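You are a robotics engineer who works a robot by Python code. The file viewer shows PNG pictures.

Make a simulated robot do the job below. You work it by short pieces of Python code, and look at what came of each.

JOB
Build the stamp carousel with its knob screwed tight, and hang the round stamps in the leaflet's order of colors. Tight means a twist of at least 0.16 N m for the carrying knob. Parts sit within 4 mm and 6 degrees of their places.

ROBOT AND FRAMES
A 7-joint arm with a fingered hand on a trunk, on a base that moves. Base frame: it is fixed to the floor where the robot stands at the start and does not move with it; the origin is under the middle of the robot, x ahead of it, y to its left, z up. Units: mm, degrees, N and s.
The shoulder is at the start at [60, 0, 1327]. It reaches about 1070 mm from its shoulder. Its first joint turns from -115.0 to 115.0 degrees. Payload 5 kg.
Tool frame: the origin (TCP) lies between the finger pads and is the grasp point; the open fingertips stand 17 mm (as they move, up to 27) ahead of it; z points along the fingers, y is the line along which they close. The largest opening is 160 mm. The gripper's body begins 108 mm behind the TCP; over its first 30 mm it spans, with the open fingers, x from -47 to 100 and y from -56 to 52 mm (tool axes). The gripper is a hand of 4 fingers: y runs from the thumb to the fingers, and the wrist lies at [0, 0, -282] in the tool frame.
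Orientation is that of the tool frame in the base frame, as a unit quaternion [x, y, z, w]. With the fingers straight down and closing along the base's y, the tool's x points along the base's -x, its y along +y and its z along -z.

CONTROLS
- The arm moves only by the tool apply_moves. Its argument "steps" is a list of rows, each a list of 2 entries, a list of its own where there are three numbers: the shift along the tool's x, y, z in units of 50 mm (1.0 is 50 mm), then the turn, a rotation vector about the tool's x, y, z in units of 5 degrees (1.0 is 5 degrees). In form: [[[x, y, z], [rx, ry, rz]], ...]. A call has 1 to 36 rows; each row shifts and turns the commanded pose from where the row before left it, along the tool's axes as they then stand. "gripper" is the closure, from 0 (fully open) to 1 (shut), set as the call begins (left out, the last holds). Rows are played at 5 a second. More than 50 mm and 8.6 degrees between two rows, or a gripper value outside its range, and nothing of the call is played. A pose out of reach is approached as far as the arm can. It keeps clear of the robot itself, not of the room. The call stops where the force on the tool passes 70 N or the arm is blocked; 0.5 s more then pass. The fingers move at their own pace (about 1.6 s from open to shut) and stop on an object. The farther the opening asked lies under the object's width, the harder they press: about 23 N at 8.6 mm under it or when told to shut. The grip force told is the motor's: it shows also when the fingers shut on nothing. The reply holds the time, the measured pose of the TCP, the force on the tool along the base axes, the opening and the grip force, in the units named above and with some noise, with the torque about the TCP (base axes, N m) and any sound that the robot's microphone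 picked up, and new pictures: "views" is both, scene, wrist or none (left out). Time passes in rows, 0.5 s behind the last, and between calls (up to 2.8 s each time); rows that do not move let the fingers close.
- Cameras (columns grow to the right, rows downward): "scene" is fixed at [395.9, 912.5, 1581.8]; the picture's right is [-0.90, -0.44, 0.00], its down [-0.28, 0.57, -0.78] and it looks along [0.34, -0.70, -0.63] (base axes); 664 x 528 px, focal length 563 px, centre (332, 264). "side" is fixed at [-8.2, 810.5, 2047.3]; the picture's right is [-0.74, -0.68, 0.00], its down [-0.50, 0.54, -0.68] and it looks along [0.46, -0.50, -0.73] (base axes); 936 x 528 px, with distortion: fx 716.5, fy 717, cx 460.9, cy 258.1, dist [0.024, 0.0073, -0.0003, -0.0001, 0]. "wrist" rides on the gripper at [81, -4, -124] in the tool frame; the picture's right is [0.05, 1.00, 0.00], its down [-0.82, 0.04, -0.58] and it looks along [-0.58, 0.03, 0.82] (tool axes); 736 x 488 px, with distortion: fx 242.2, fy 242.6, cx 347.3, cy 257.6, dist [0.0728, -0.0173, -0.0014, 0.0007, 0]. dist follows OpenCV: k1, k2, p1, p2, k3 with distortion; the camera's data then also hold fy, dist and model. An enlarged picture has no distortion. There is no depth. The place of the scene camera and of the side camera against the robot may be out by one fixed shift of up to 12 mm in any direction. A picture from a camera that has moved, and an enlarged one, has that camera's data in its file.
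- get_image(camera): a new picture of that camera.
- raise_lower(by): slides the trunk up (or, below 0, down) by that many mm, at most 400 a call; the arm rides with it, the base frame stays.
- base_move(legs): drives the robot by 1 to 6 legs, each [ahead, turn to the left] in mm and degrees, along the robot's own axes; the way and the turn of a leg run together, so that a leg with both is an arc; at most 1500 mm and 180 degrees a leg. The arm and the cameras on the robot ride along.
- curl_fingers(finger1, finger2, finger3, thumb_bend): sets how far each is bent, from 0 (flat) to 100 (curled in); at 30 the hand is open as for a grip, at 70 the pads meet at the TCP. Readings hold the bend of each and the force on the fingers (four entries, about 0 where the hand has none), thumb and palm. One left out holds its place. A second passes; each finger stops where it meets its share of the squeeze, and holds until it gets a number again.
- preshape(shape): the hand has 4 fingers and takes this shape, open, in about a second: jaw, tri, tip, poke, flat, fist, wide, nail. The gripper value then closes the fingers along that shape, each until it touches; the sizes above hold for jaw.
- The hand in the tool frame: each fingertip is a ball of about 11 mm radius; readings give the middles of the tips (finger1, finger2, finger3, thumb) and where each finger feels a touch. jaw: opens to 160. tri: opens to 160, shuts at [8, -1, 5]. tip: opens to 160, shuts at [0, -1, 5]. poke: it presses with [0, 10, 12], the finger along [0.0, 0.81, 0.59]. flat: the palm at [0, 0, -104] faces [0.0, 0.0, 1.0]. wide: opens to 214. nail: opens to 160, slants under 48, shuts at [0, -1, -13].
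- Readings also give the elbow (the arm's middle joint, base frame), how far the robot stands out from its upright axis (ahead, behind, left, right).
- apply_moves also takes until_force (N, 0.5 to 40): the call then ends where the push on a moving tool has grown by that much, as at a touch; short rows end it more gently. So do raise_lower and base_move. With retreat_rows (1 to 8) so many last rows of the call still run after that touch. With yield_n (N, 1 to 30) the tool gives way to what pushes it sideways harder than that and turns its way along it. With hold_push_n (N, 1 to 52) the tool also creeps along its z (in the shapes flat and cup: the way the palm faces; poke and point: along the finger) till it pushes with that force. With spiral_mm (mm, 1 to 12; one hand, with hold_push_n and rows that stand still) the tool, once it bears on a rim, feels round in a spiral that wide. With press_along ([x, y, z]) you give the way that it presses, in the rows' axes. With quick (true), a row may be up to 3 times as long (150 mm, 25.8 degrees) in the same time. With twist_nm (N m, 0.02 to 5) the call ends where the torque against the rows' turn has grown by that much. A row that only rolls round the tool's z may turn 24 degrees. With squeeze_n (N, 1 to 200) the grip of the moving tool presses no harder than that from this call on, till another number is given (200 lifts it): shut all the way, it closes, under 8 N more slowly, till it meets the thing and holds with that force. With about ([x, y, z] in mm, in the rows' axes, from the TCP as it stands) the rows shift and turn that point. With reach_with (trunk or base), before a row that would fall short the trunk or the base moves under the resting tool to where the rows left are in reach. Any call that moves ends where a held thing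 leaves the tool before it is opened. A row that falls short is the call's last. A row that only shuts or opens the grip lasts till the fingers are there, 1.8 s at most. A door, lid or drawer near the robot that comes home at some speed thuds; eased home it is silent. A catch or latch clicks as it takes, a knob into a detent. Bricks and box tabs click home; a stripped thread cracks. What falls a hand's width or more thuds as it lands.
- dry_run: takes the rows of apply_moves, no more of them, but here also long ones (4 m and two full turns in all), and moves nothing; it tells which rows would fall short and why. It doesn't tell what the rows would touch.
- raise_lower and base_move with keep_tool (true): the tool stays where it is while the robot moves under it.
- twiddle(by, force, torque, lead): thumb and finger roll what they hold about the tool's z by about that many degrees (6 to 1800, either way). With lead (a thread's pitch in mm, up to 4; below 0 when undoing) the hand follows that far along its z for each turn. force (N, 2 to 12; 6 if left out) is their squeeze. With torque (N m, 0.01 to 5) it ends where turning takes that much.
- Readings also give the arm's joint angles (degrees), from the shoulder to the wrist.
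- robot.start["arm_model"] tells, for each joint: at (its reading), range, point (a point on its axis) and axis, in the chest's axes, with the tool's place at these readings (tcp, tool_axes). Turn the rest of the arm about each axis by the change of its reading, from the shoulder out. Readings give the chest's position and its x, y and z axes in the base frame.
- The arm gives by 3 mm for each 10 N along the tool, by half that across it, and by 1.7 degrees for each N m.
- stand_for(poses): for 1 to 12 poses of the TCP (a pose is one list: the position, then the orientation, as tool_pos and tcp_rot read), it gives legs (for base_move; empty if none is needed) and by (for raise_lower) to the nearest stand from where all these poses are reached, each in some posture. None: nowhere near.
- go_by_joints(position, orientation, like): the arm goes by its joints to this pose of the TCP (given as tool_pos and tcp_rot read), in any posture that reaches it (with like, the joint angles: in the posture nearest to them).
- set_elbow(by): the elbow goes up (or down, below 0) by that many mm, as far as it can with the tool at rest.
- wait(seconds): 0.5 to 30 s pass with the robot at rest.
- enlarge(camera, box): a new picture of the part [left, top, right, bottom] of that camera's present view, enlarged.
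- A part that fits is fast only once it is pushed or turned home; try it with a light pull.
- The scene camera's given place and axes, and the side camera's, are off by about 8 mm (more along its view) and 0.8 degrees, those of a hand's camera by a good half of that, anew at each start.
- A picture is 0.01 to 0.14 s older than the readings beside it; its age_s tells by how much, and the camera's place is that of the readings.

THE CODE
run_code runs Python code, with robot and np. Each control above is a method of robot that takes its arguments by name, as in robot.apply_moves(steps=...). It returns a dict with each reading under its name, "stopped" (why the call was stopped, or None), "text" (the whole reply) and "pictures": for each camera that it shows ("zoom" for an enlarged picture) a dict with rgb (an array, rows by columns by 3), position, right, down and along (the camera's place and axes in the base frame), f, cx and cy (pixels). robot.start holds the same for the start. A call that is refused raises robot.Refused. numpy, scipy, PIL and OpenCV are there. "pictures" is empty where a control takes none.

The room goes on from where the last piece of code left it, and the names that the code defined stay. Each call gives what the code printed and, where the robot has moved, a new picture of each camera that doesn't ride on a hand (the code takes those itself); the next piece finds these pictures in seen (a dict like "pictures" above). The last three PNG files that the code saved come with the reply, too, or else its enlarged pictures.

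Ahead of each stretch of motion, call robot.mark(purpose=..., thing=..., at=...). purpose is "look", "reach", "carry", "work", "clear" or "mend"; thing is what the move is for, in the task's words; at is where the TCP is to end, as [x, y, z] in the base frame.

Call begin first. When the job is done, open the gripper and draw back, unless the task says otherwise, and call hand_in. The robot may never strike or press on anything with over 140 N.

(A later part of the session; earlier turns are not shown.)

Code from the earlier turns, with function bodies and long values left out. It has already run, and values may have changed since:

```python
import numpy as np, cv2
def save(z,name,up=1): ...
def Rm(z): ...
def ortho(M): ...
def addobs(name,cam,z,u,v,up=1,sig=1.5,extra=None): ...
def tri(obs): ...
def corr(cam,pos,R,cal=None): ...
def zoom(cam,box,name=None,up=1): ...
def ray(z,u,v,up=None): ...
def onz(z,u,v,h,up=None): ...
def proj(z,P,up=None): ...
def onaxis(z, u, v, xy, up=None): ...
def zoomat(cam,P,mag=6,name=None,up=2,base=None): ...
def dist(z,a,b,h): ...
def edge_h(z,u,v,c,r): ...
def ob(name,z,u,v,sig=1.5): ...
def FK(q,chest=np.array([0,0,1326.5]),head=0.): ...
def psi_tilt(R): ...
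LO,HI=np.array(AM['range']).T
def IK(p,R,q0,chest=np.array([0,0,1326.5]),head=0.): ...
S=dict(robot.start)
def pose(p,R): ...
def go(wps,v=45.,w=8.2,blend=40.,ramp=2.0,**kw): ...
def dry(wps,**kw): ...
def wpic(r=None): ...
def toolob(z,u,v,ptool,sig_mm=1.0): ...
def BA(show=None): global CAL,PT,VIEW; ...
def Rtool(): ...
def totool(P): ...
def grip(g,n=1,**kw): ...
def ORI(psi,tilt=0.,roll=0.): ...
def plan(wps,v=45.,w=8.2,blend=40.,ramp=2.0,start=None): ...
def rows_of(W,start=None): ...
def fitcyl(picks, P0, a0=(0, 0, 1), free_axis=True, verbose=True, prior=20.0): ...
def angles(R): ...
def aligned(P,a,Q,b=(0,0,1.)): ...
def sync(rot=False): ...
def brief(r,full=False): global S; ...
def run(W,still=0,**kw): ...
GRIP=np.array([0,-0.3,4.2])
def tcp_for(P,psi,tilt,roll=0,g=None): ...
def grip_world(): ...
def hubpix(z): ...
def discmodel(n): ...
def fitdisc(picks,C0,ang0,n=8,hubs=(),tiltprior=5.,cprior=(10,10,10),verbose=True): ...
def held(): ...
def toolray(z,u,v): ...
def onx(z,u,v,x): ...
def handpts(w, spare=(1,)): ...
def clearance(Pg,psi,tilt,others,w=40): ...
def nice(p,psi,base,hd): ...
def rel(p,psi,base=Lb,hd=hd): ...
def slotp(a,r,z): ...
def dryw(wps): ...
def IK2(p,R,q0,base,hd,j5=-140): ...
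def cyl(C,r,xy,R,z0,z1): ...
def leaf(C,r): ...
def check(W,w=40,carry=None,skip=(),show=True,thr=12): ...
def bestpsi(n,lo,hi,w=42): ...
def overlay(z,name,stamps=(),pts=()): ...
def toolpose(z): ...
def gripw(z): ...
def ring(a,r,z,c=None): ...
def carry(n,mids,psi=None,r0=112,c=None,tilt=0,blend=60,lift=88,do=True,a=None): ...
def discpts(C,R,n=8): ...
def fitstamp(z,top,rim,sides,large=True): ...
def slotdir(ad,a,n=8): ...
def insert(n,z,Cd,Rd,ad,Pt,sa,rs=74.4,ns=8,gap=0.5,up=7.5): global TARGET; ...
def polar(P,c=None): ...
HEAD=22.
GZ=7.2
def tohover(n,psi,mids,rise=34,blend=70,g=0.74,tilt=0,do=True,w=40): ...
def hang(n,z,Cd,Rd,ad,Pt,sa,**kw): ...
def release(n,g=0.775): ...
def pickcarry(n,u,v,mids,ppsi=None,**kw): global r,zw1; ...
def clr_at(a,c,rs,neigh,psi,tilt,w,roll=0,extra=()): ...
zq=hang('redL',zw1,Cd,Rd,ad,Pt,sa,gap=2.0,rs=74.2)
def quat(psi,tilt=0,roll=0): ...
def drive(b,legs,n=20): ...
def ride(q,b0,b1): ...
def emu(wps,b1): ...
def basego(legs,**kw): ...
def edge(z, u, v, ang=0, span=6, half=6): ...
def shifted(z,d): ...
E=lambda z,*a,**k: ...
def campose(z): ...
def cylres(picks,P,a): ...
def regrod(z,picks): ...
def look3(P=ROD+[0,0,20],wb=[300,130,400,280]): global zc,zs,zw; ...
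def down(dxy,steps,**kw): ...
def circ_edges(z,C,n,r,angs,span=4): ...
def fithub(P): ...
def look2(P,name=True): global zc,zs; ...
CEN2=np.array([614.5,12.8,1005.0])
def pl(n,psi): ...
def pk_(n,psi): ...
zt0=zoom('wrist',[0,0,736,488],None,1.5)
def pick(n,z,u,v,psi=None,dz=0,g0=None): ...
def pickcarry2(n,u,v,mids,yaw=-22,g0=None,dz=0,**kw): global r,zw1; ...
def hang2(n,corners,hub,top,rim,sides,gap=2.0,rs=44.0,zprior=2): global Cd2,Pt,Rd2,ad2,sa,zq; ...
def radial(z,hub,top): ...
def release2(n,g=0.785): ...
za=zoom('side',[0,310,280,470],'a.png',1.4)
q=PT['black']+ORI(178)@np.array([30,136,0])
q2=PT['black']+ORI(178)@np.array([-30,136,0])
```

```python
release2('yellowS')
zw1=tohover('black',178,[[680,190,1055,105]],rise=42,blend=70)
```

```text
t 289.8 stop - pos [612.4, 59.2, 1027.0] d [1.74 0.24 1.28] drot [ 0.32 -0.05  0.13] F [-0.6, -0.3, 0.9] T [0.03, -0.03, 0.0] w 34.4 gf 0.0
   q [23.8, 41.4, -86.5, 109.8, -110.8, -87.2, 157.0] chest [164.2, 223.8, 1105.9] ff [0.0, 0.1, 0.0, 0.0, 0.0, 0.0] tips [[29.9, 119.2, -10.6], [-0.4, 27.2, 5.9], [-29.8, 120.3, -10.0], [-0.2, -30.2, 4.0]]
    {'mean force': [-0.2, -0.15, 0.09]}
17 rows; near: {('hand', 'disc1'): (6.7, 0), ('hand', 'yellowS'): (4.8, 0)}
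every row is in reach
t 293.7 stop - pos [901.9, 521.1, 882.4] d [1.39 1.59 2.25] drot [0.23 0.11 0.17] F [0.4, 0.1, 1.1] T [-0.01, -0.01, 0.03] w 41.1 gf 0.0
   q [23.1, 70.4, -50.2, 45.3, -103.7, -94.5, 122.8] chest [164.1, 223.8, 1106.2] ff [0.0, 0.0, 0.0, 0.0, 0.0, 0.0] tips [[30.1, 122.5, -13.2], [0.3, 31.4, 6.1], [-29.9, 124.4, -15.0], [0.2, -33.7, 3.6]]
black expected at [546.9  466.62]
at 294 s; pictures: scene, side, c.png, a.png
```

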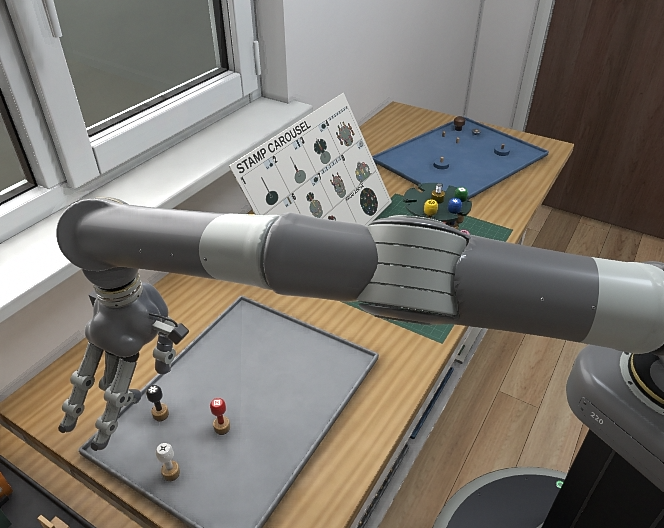

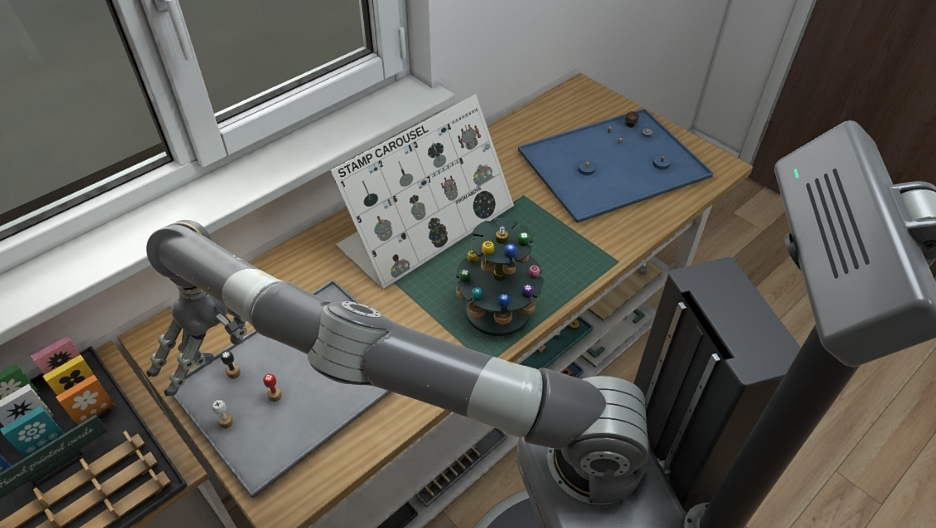

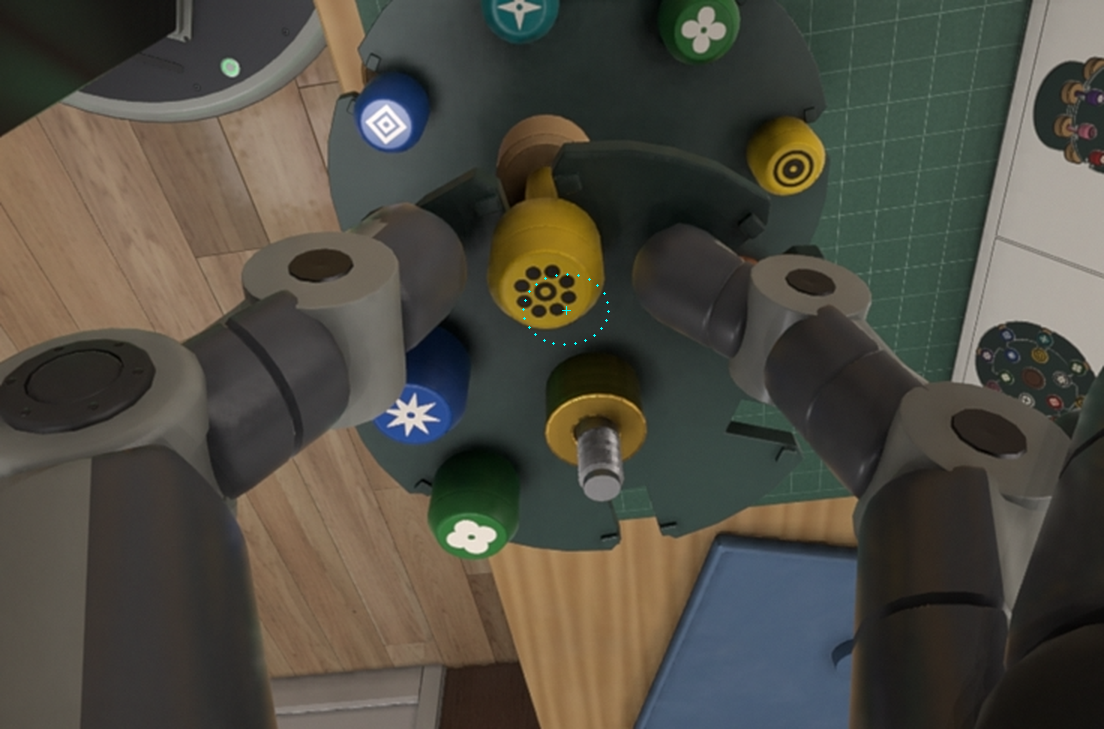

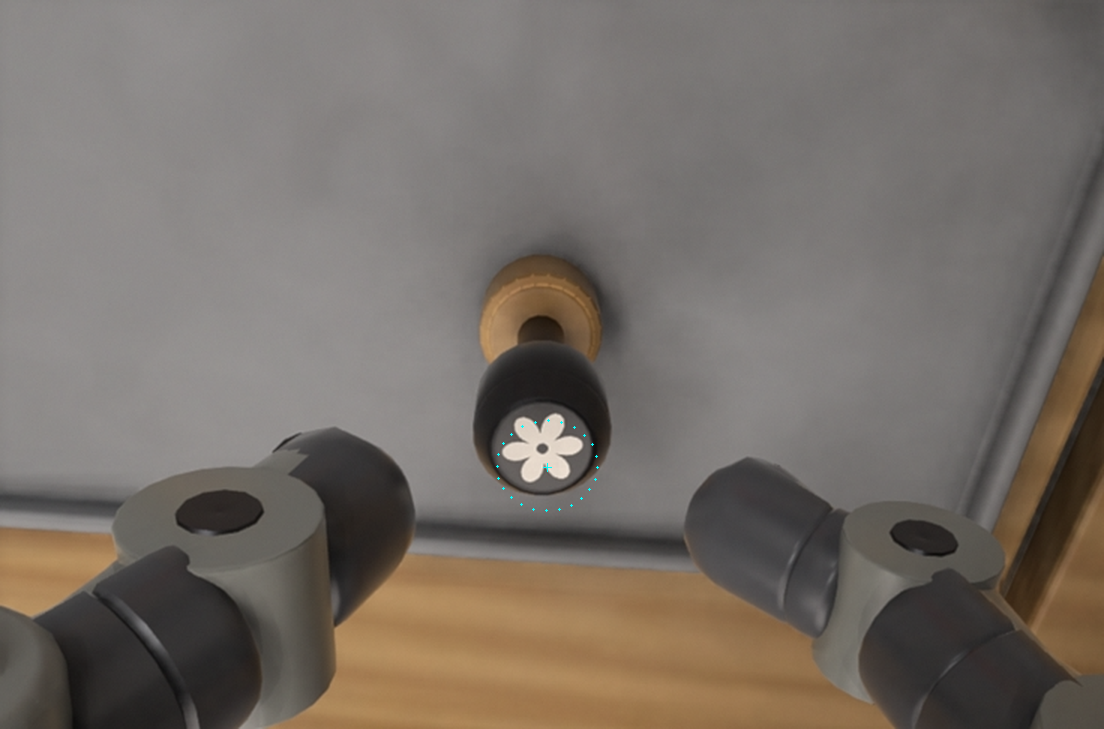

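```python
pickcarry2('black',542.5,448.5,[list(ring(45,185,1040,CEN2))+[340]],blend=70)
```

```text
picture pose [900.06 519.75 877.94] reading [901.88 520.82 878.2 ]
black seen at [896.99 518.4  856.2 ] move [ -3.08  -1.35 -28.94]
4 rows; near: {}
t 295.0 stop - pos [898.3, 519.6, 853.4] d [0.87 1.44 2.18] drot [0.35 0.11 0.05] F [-0.1, -0.4, 0.1] T [0.01, -0.02, 0.01] w 41.1 gf 0.1
   q [21.9, 71.7, -50.6, 48.3, -103.6, -90.8, 119.8] chest [164.2, 223.8, 1106.2] ff [0.0, 0.0, 0.0, 0.1, 0.1, 0.0] tips [[30.1, 122.5, -13.2], [0.3, 31.4, 6.1], [-29.9, 124.4, -15.0], [0.2, -33.7, 3.6]]
err [-0.52 -0.14 -0.06]
t 296.7 stop - pos [898.4, 519.6, 853.4] d [0.97 1.44 2.18] drot [0.23 0.11 0.17] F [0.0, 0.1, -0.9] T [0.02, -0.01, -0.01] w 20.9 gf 7.8
   q [21.9, 71.7, -50.6, 48.4, -103.6, -90.8, 119.8] chest [164.3, 223.8, 1106.1] ff [0.0, 6.7, 0.0, 0.0, 6.6, 0.1] tips [[30.0, 110.7, -3.4], [-0.3, 19.9, 6.0], [-29.6, 113.8, -5.9], [-1.0, -21.2, 3.9]]
    {'mean force': [-0.09, 0.19, -0.04], 'touch': [None, [-0.5, 12.2, 6.2], None, [0.3, -12.5, 4.1]]}
28 rows; near: {}
every row is in reach
t 302.9 stop - pos [688.5, 57.9, 1033.7] d [ 2.87  0.63 -0.3 ] drot [ 0.33  0.14 -0.1 ] F [0.8, -0.3, 0.7] T [-0.03, -0.06, -0.01] w 20.9 gf 8.2
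   q [47.0, 27.1, -47.7, 96.4, -136.0, -78.4, -119.0] chest [164.2, 225.5, 1108.7] ff [0.1, 6.6, 0.0, 0.1, 6.6, 0.0] tips [[30.3, 102.5, 2.7], [-0.3, 19.9, 6.0], [-30.9, 99.2, 4.1], [-1.0, -21.2, 3.9]]
    {'touch': [None, [-0.1, 11.4, 6.0], None, [-0.2, -11.6, 4.3]]}
at 303 s; pictures: scene, side, a.png
```

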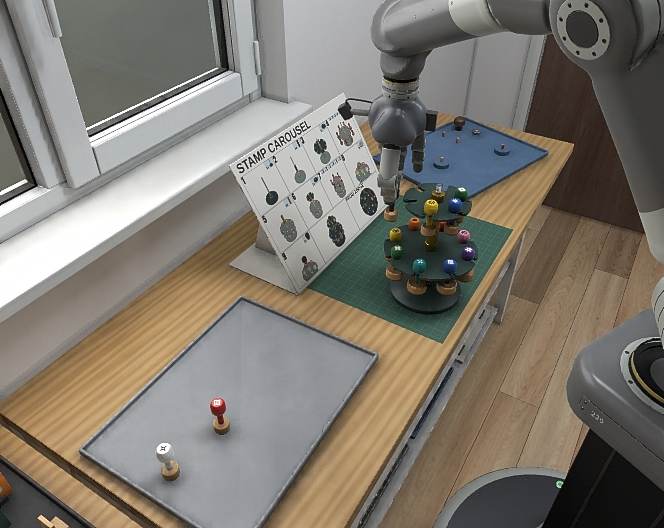

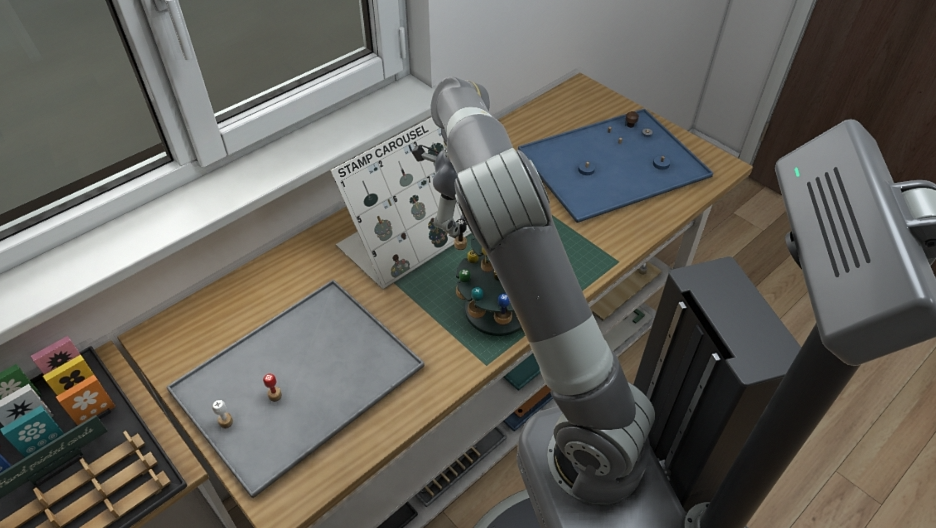

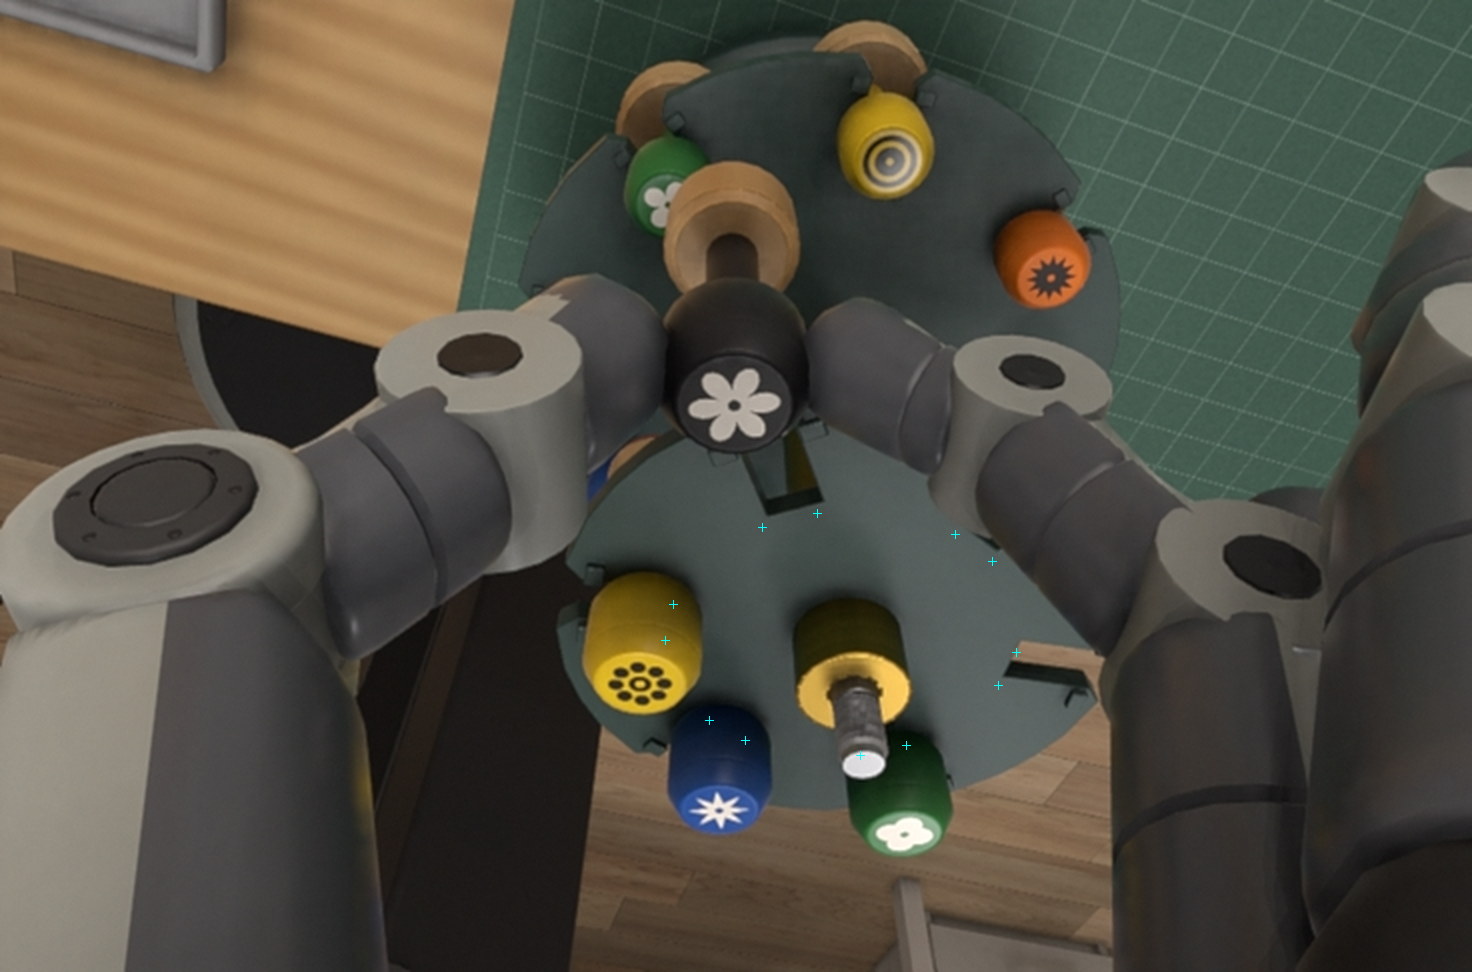

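```python
hang2('black',[(767,516),(824,501),(998,550),(1021,641),(1003,675)],(853.5,690),(734,405.5),(732,161),[(664,245),(800,242)],gap=1.0,rs=43.9)
```

```text
C [ 613.5    15.59 1004.57] ang 32.38 normal lean [-0.33  0.14] idx [1, 0, 10, 9, 8] maxres [0.36 0.18 0.08 0.03 0.07 0.31]
stamp top [ 687.34   58.65 1036.6 ] lean [ 0.3  -0.19] res [ 0.   -0.01 -0.01]
7 rows; near: {('hand', 'disc1'): (3.4, 6)}
t 305.4 stop - pos [651.1, 37.6, 1025.8] d [ 2.09 -0.03  0.67] drot [0.22 0.13 0.35] F [0.1, -0.3, 0.5] T [0.01, -0.04, 0.03] w 21.1 gf 7.9
   q [47.5, 24.2, -49.5, 102.0, -138.5, -74.8, -124.2] chest [164.3, 225.4, 1108.7] ff [0.0, 6.6, 0.1, 0.1, 6.6, 0.0] tips [[30.3, 102.5, 2.7], [-0.3, 19.9, 6.0], [-30.9, 99.2, 4.1], [-0.2, -22.4, 2.0]]
    {'touch': [None, [0.2, 12.0, 5.8], None, [-0.3, -10.7, 4.8]]}
err [-0.91 -1.01  0.78] radial -1.3079033225314745
at 305 s; pictures: scene, side, b.png
```

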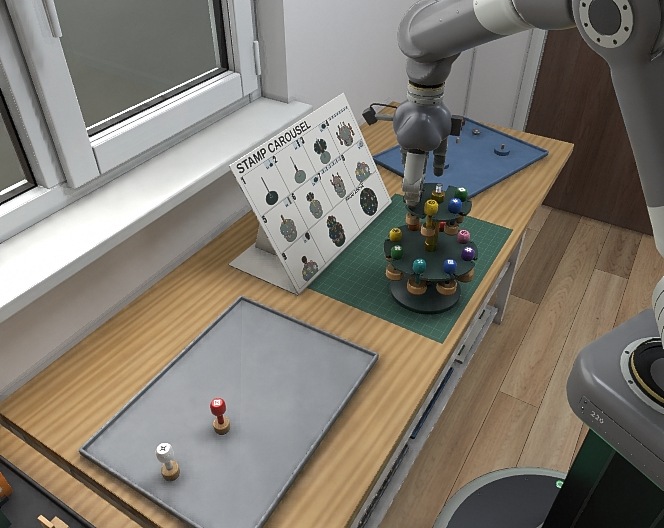

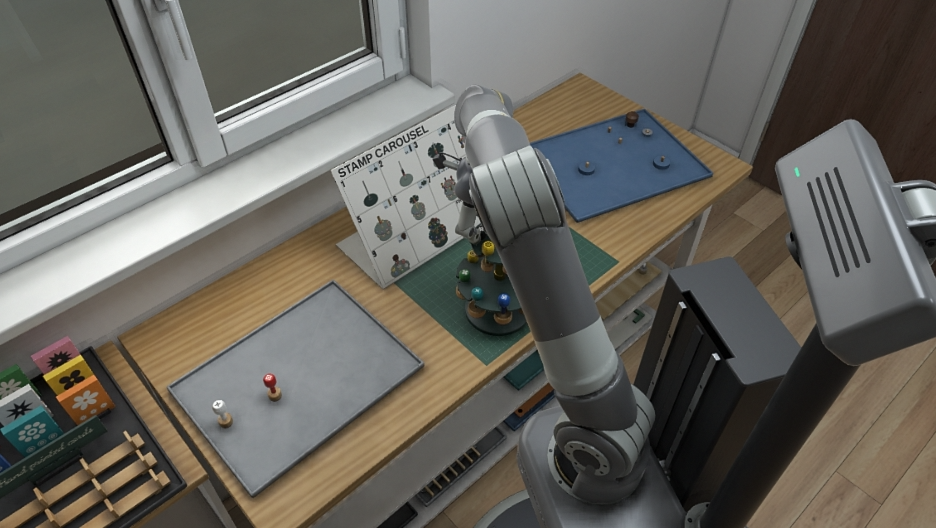

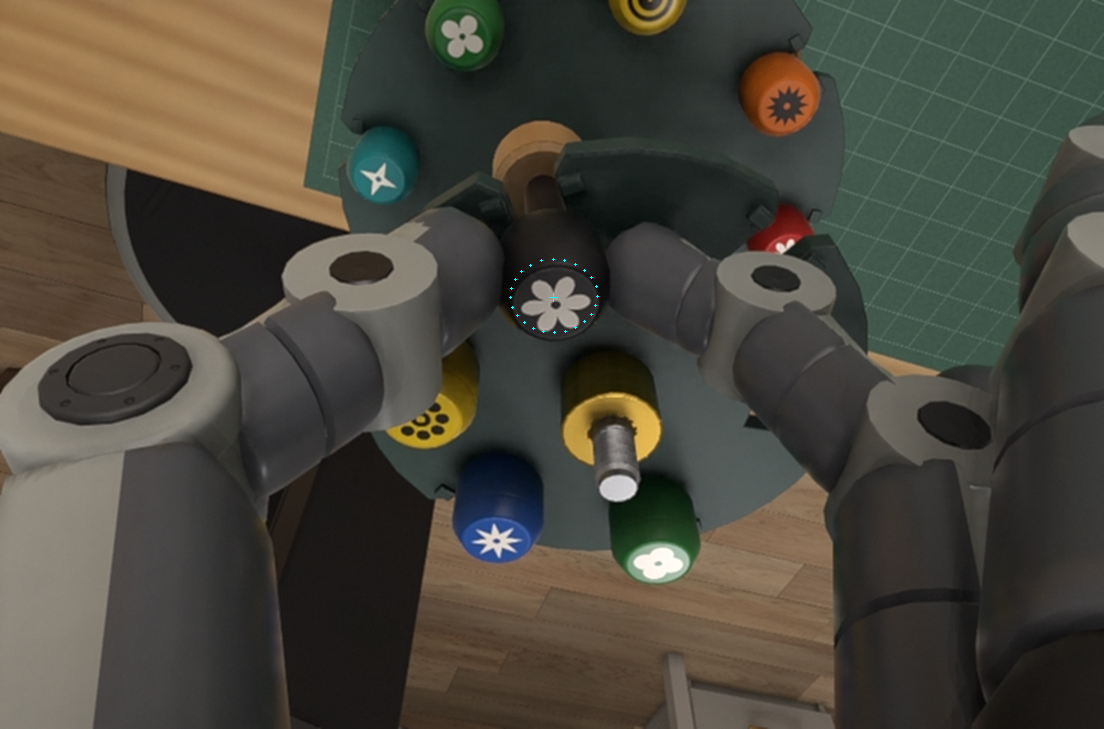

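```python
if 40<radial(zq,(611.5,427),(556,304.5))<46.5:
    release2('black')
    zw1=tohover('redS',342,[[700,180,1052,360]],rise=42,blend=70)
```

```text
radius 42.3 angle 32.2 hub [ 613.8    15.72 1020.34]
t 306.9 stop - pos [651.2, 37.6, 1025.7] d [ 2.19 -0.03  0.57] drot [0.09 0.24 0.35] F [0.2, -0.3, 0.5] T [-0.05, 0.03, -0.02] w 35.5 gf 0.1
   q [47.5, 24.2, -49.5, 102.0, -138.5, -74.8, -124.2] chest [164.3, 225.5, 1108.7] ff [0.0, 0.4, 0.1, 0.0, 0.1, 0.0] tips [[29.8, 121.9, -12.2], [-0.5, 27.5, 5.6], [-30.4, 124.2, -13.6], [-1.0, -28.7, 4.6]]
    {'mean force': [0.02, 0.0, 0.18]}
15 rows; near: {('hand', 'disc1'): (6.2, 0), ('hand', 'yellowS'): (8.0, 0), ('hand', 'black'): (5.8, 0)}
every row is in reach
t 310.5 stop - pos [794.0, 496.4, 878.4] d [ 1.69  1.56 -1.76] drot [0.47 0.04 0.17] F [-0.5, -0.4, -0.3] T [-0.02, 0.01, -0.01] w 42.7 gf 0.0
   q [15.7, 49.7, -37.4, 82.3, -127.8, -69.4, -54.0] chest [164.9, 225.8, 1108.4] ff [0.0, 0.0, 0.0, 0.1, 0.0, 0.0] tips [[30.1, 124.3, -15.4], [-0.7, 30.9, 6.3], [-29.7, 124.9, -15.3], [-0.3, -32.9, 3.8]]
redS expected at [569.48 480.81]
at 310 s; pictures: scene, side, c.png, a.png
```

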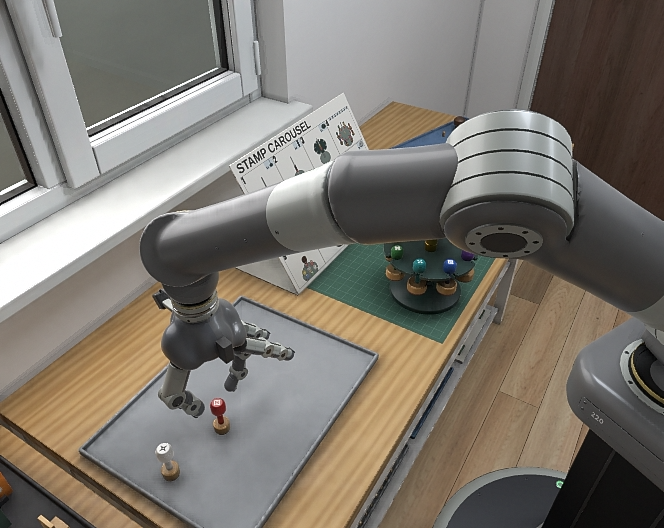

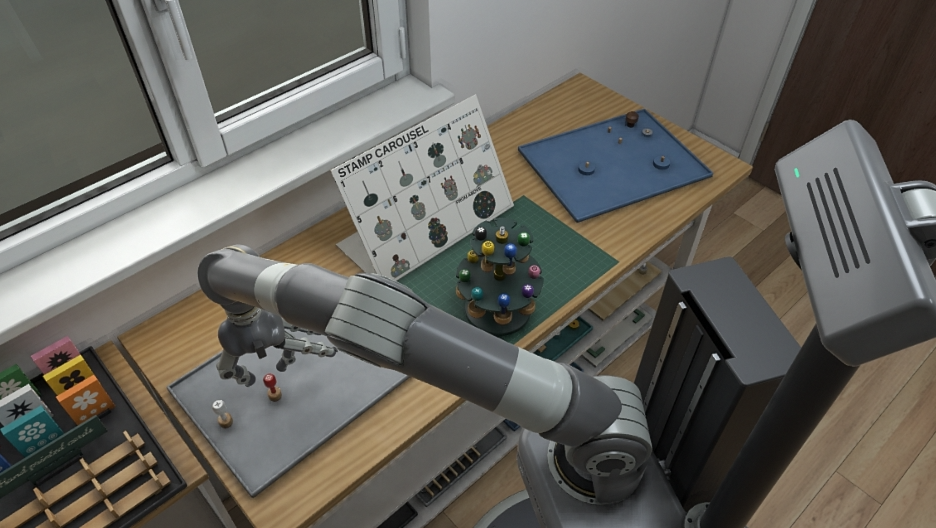

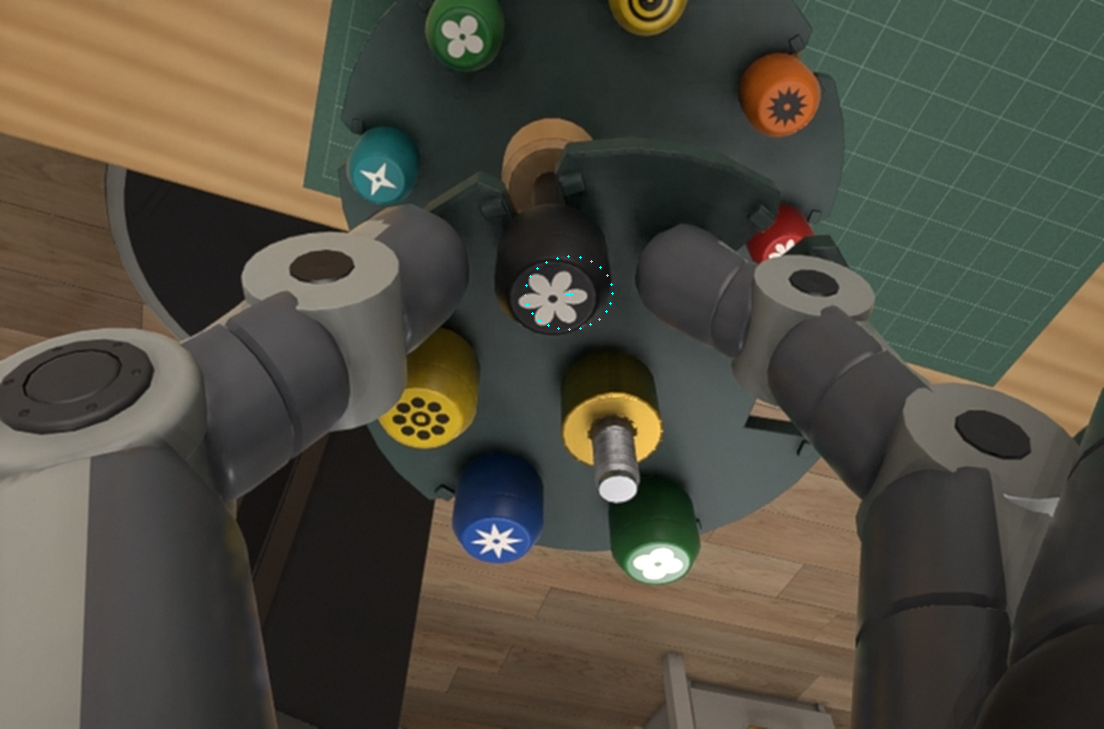

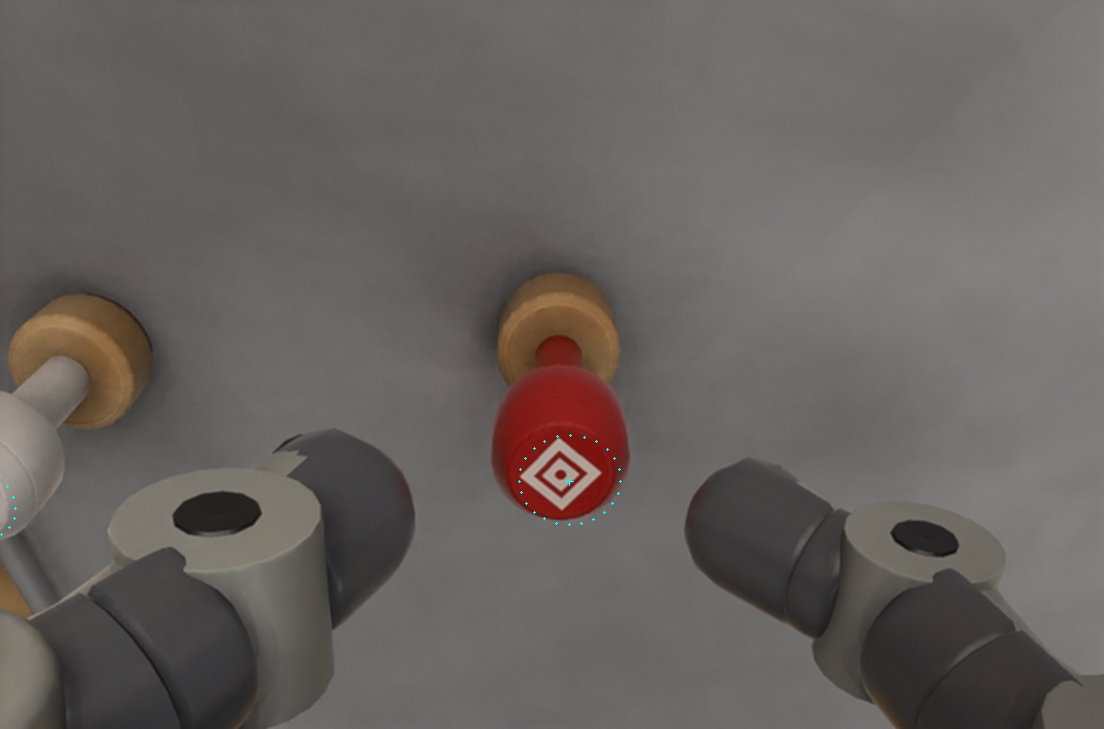

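```python
pickcarry2('redS',560.5,474,[list(ring(40,160,1040,CEN2))+[345],list(ring(-5,122,1038,CEN2))+[328]],blend=50)
```

```text
picture pose [794.97 497.52 875.44] reading [794.09 496.72 874.2 ]
redS seen at [793.99 496.27 855.87] move [ -0.98  -1.25 -26.77]
4 rows; near: {}
t 311.5 stop - pos [792.2, 496.6, 854.2] d [0.87 3.01 0.81] drot [ 0.45 -0.07  0.17] F [0.2, 0.1, -0.5] T [0.02, 0.0, -0.01] w 42.7 gf 0.0
   q [15.9, 51.5, -36.8, 83.2, -127.2, -66.5, -56.1] chest [164.7, 225.7, 1108.4] ff [0.1, 0.1, 0.0, 0.0, 0.0, 0.0] tips [[30.1, 124.3, -15.4], [-0.7, 30.9, 6.3], [-29.7, 124.9, -15.3], [-0.3, -32.9, 3.8]]
err [-0.81  1.45  2.57]
t 313.0 stop - pos [792.2, 496.7, 854.3] d [0.87 3.11 0.91] drot [ 0.45 -0.07  0.17] F [-0.3, 0.6, 0.2] T [0.03, -0.02, 0.01] w 20.5 gf 7.8
   q [15.9, 51.5, -36.8, 83.2, -127.2, -66.5, -56.1] chest [164.7, 225.8, 1108.4] ff [0.0, 5.1, 0.0, 0.0, 5.2, 0.0] tips [[29.5, 121.3, -10.3], [-0.5, 18.5, 6.6], [-28.8, 121.0, -12.0], [0.1, -22.9, 4.0]]
    {'mean force': [-0.05, -0.03, 0.24], 'touch': [None, [0.9, 11.5, 6.3], None, [-1.1, -13.4, 4.7]]}
18 rows; near: {('hand', 'black'): (7.2, 12)}
every row is in reach
t 317.1 stop - pos [691.2, -27.4, 1032.1] d [ 2.62 -0.83 -1.9 ] drot [0.09 0.46 0.  ] F [0.4, -0.1, -1.8] T [-0.01, 0.05, -0.02] w 20.1 gf 8.3
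   q [54.2, 36.5, -54.0, 87.5, -124.9, -85.4, -68.5] chest [164.9, 225.6, 1108.7] ff [0.0, 6.6, 0.0, 0.1, 6.6, 0.0] tips [[29.4, 106.5, 0.1], [-0.5, 18.5, 6.6], [-30.5, 95.5, 3.9], [0.1, -22.9, 4.0]]
    {'touch': [None, [1.6, 11.1, 6.1], None, [-0.5, -13.2, 3.7]]}
at 317 s; pictures: scene, side, a.png
```

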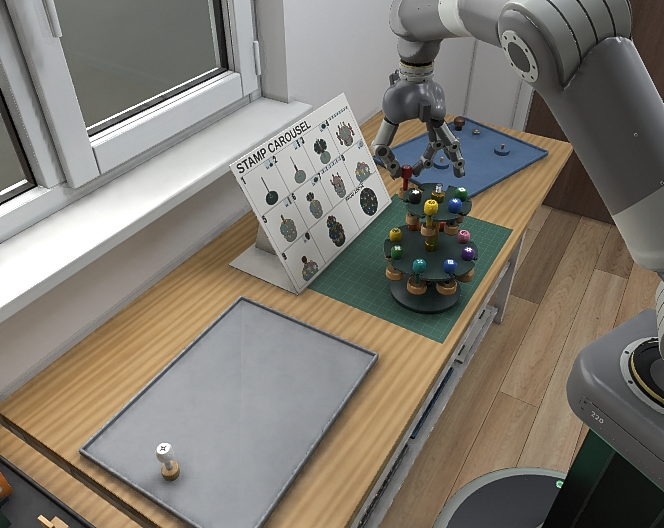

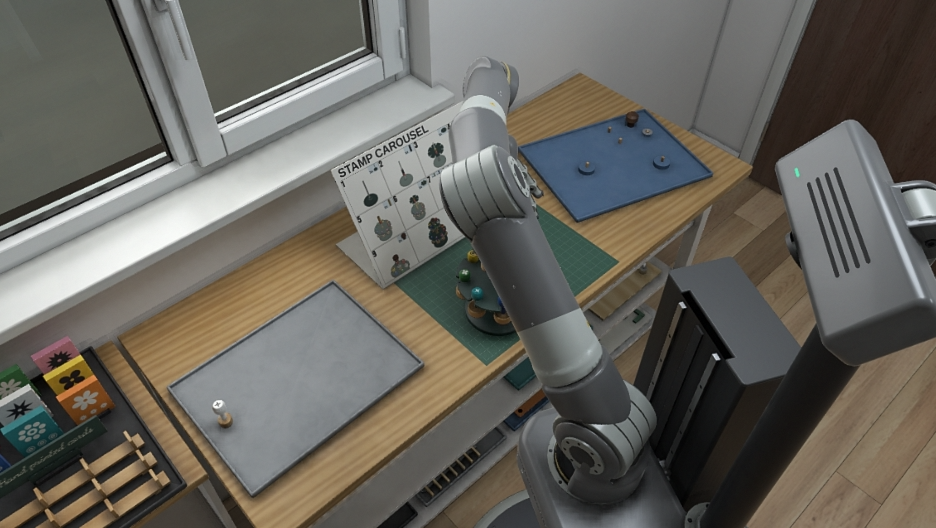

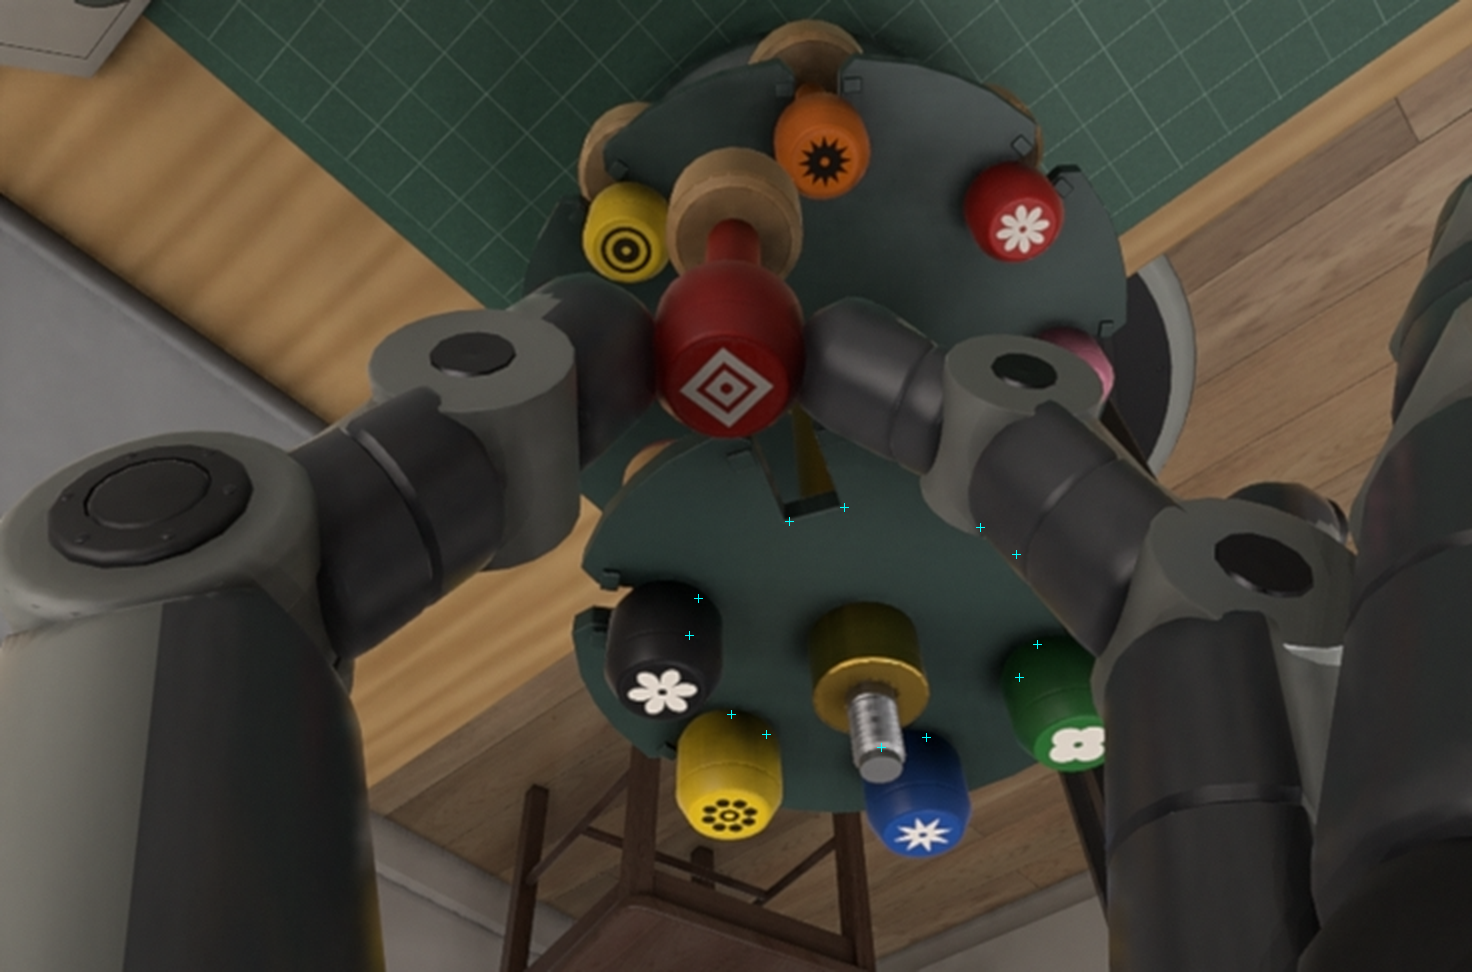

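```python
hang2('redS',[(784,521),(841,507)],(871,693),(726,388),(735,147),[(667,228),(803,226)],gap=2.2,rs=44.6,zprior=1.2)
```

```text
C [ 614.1    15.53 1004.26] ang 33.01 normal lean [-0.85  0.49] idx [11, 10] maxres [0.25 0.24 0.25]
stamp top [ 694.81  -26.07 1035.91] lean [2.   0.84] res [ 0.02 -0.09 -0.08]
7 rows; near: {('hand', 'black'): (4.6, 6)}
t 319.6 stop - pos [649.4, -5.6, 1027.0] d [ 0.93 -0.76 -0.29] drot [0.09 0.46 0.15] F [0.2, 0.9, -0.6] T [-0.01, 0.0, -0.04] w 20.6 gf 7.6
   q [48.0, 31.0, -57.7, 97.6, -129.4, -79.8, -71.4] chest [164.7, 225.6, 1108.7] ff [0.0, 7.8, 0.0, 0.0, 7.8, 0.0] tips [[29.4, 106.5, 0.1], [-0.5, 18.5, 6.6], [-29.0, 93.1, 5.4], [0.1, -22.9, 4.0]]
    {'touch': [None, [1.0, 11.2, 5.9], None, [0.0, -12.4, 3.2]]}
err [-2.64 -1.34  0.49] radial -1.7326164833870017
at 320 s; pictures: scene, side, b.png
```

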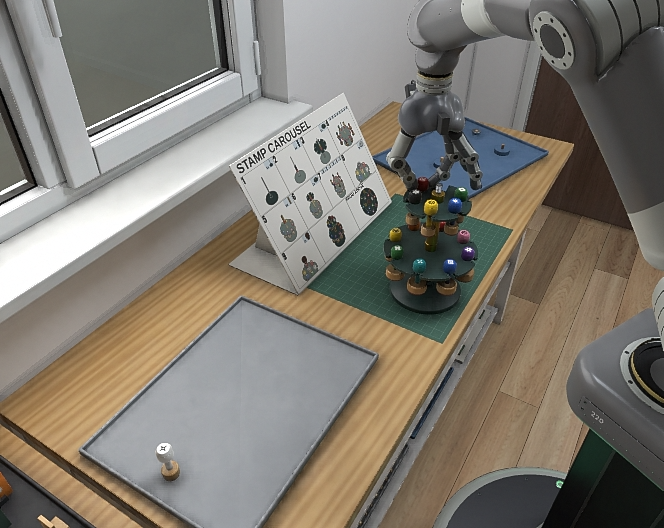

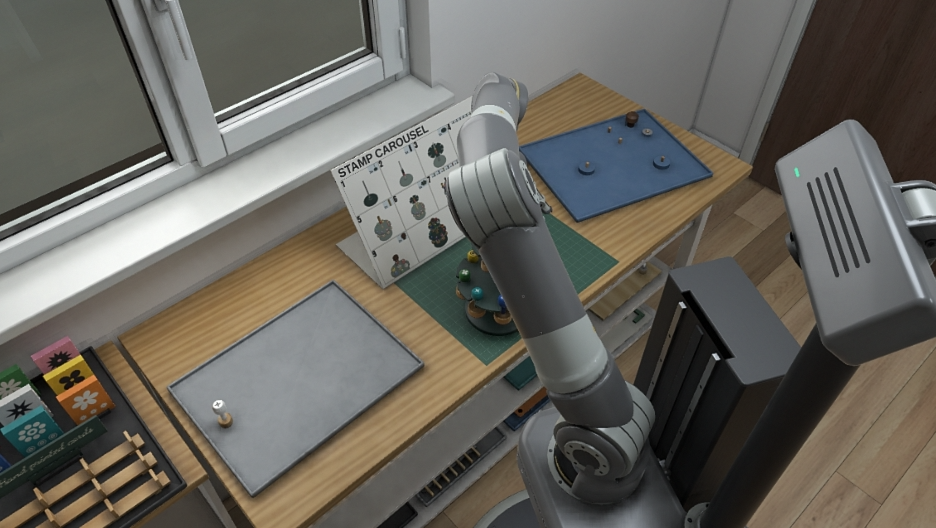

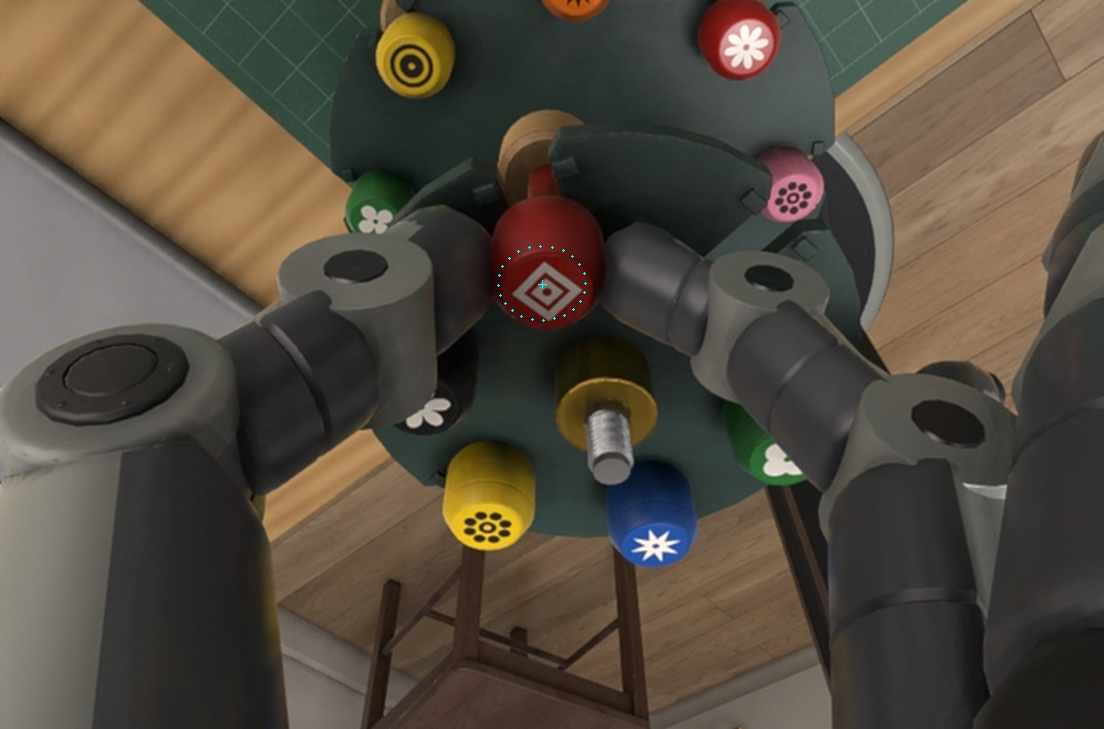

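```python
radial(zq,(606,412),(547,291))
def clr2(psi,tilt,roll,w,gap,dx=0):
    c=CEN2+[0,0,0]; C0,r0=handpts(w); R=ORI(psi,tilt,roll)
    g=ring(272,44+dx,c[2]+HEAD+gap-GZ,c); C=g-R@GRIP+C0@R.T; out=[]
    for b in (332,212):
        o=ring(b,43.8,c[2]+HEAD,c); out.append(min(cyl(C,r0,o,12,o[2]-24,o[2]-4),cyl(C,r0,o,9,o[2]-5,o[2])))
    return np.round(out,1)
for gap in (2,4,6):
    for tilt in (0,15,25,35):
        best=max([(min(clr2(272+dp,tilt,ro,31,gap).min(),clr2(272+dp,tilt,ro,20,gap).min()),dp,ro) for dp in range(-14,8,2) for ro in (0,-4,-8)])
        b0_=max([(min(clr2(272+dp,tilt,0,31,gap).min(),clr2(272+dp,tilt,0,20,gap).min()),dp) for dp in range(-14,8,1)])
        print(gap,tilt,best,b0_)
```

```text
radius 41.1 angle 333.1 hub [ 616.74   14.14 1022.25]
2 0 (np.float64(-0.9), -4, -8) (np.float64(-1.1), -1)
2 15 (np.float64(0.1), -2, -4) (np.float64(-0.1), -1)
2 25 (np.float64(0.5), -2, -8) (np.float64(-0.1), -1)
2 35 (np.float64(0.5), -2, -8) (np.float64(0.3), -2)
4 0 (np.float64(0.0), -6, -8) (np.float64(-0.3), -1)
4 15 (np.float64(0.5), -4, -8) (np.float64(-0.0), -2)
4 25 (np.float64(0.5), -2, -8) (np.float64(0.3), -2)
4 35 (np.float64(0.5), -2, -8) (np.float64(0.4), -2)
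6 0 (np.float64(0.8), -6, -8) (np.float64(0.2), -1)
6 15 (np.float64(1.2), -4, -8) (np.float64(0.7), -2)
6 25 (np.float64(1.1), -4, -8) (np.float64(0.7), -2)
6 35 (np.float64(1.0), -4, -8) (np.float64(0.5), -2)
at 320 s; pictures: none, as the robot has not moved
```

```python
for w in (20,26,28): print(w,clr2(271,0,0,w,5,0),clr2(271,0,0,w,5,1.5),clr2(269,0,-3,w,5,1.5))
release2('redS')
zw1=tohover('white',300,[[690,130,1066,308],[770,420,985,303]],rise=44,blend=70)
```

```text
20 [2.4 2. ] [3.6 3.1] [3.7 3.4]
26 [1.1 1.1] [2.3 2.3] [2.5 2.2]
28 [0.7 0.7] [1.9 2. ] [2.1 1.8]
t 321.1 stop - pos [649.6, -5.6, 1026.9] d [ 1.13 -0.76 -0.39] drot [ 0.16 -0.2   0.15] F [0.9, 0.5, 0.6] T [-0.03, 0.02, 0.0] w 33.8 gf 0.0
   q [48.1, 30.8, -57.7, 97.9, -129.2, -79.5, -71.9] chest [164.7, 225.6, 1108.7] ff [0.0, 0.1, 0.0, 0.1, 0.0, 0.1] tips [[30.2, 125.1, -15.1], [0.0, 26.7, 6.0], [-30.0, 123.5, -14.3], [-0.5, -30.7, 4.3]]
    {'mean force': [-0.05, 0.0, 0.08]}
18 rows; near: {('hand', 'disc1'): (8.4, 0), ('hand', 'black'): (4.7, 0), ('hand', 'redS'): (6.9, 0)}
every row is in reach
t 325.2 stop - pos [814.5, 597.2, 880.2] d [-0.85  1.55  0.05] drot [ 0.2  -0.11  0.16] F [0.1, -0.1, 0.5] T [0.02, -0.01, 0.0] w 41.7 gf 0.1
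   q [11.0, 59.4, -41.6, 65.2, -118.9, -80.6, 0.8] chest [164.6, 225.8, 1108.4] ff [0.0, 0.1, 0.1, 0.0, 0.0, 0.0] tips [[30.2, 125.1, -15.1], [0.5, 30.8, 5.8], [-30.4, 122.5, -13.5], [-0.1, -33.5, 3.7]]
white expected at [558.11 453.58]
at 325 s; pictures: scene, side, c.png, a.png
```

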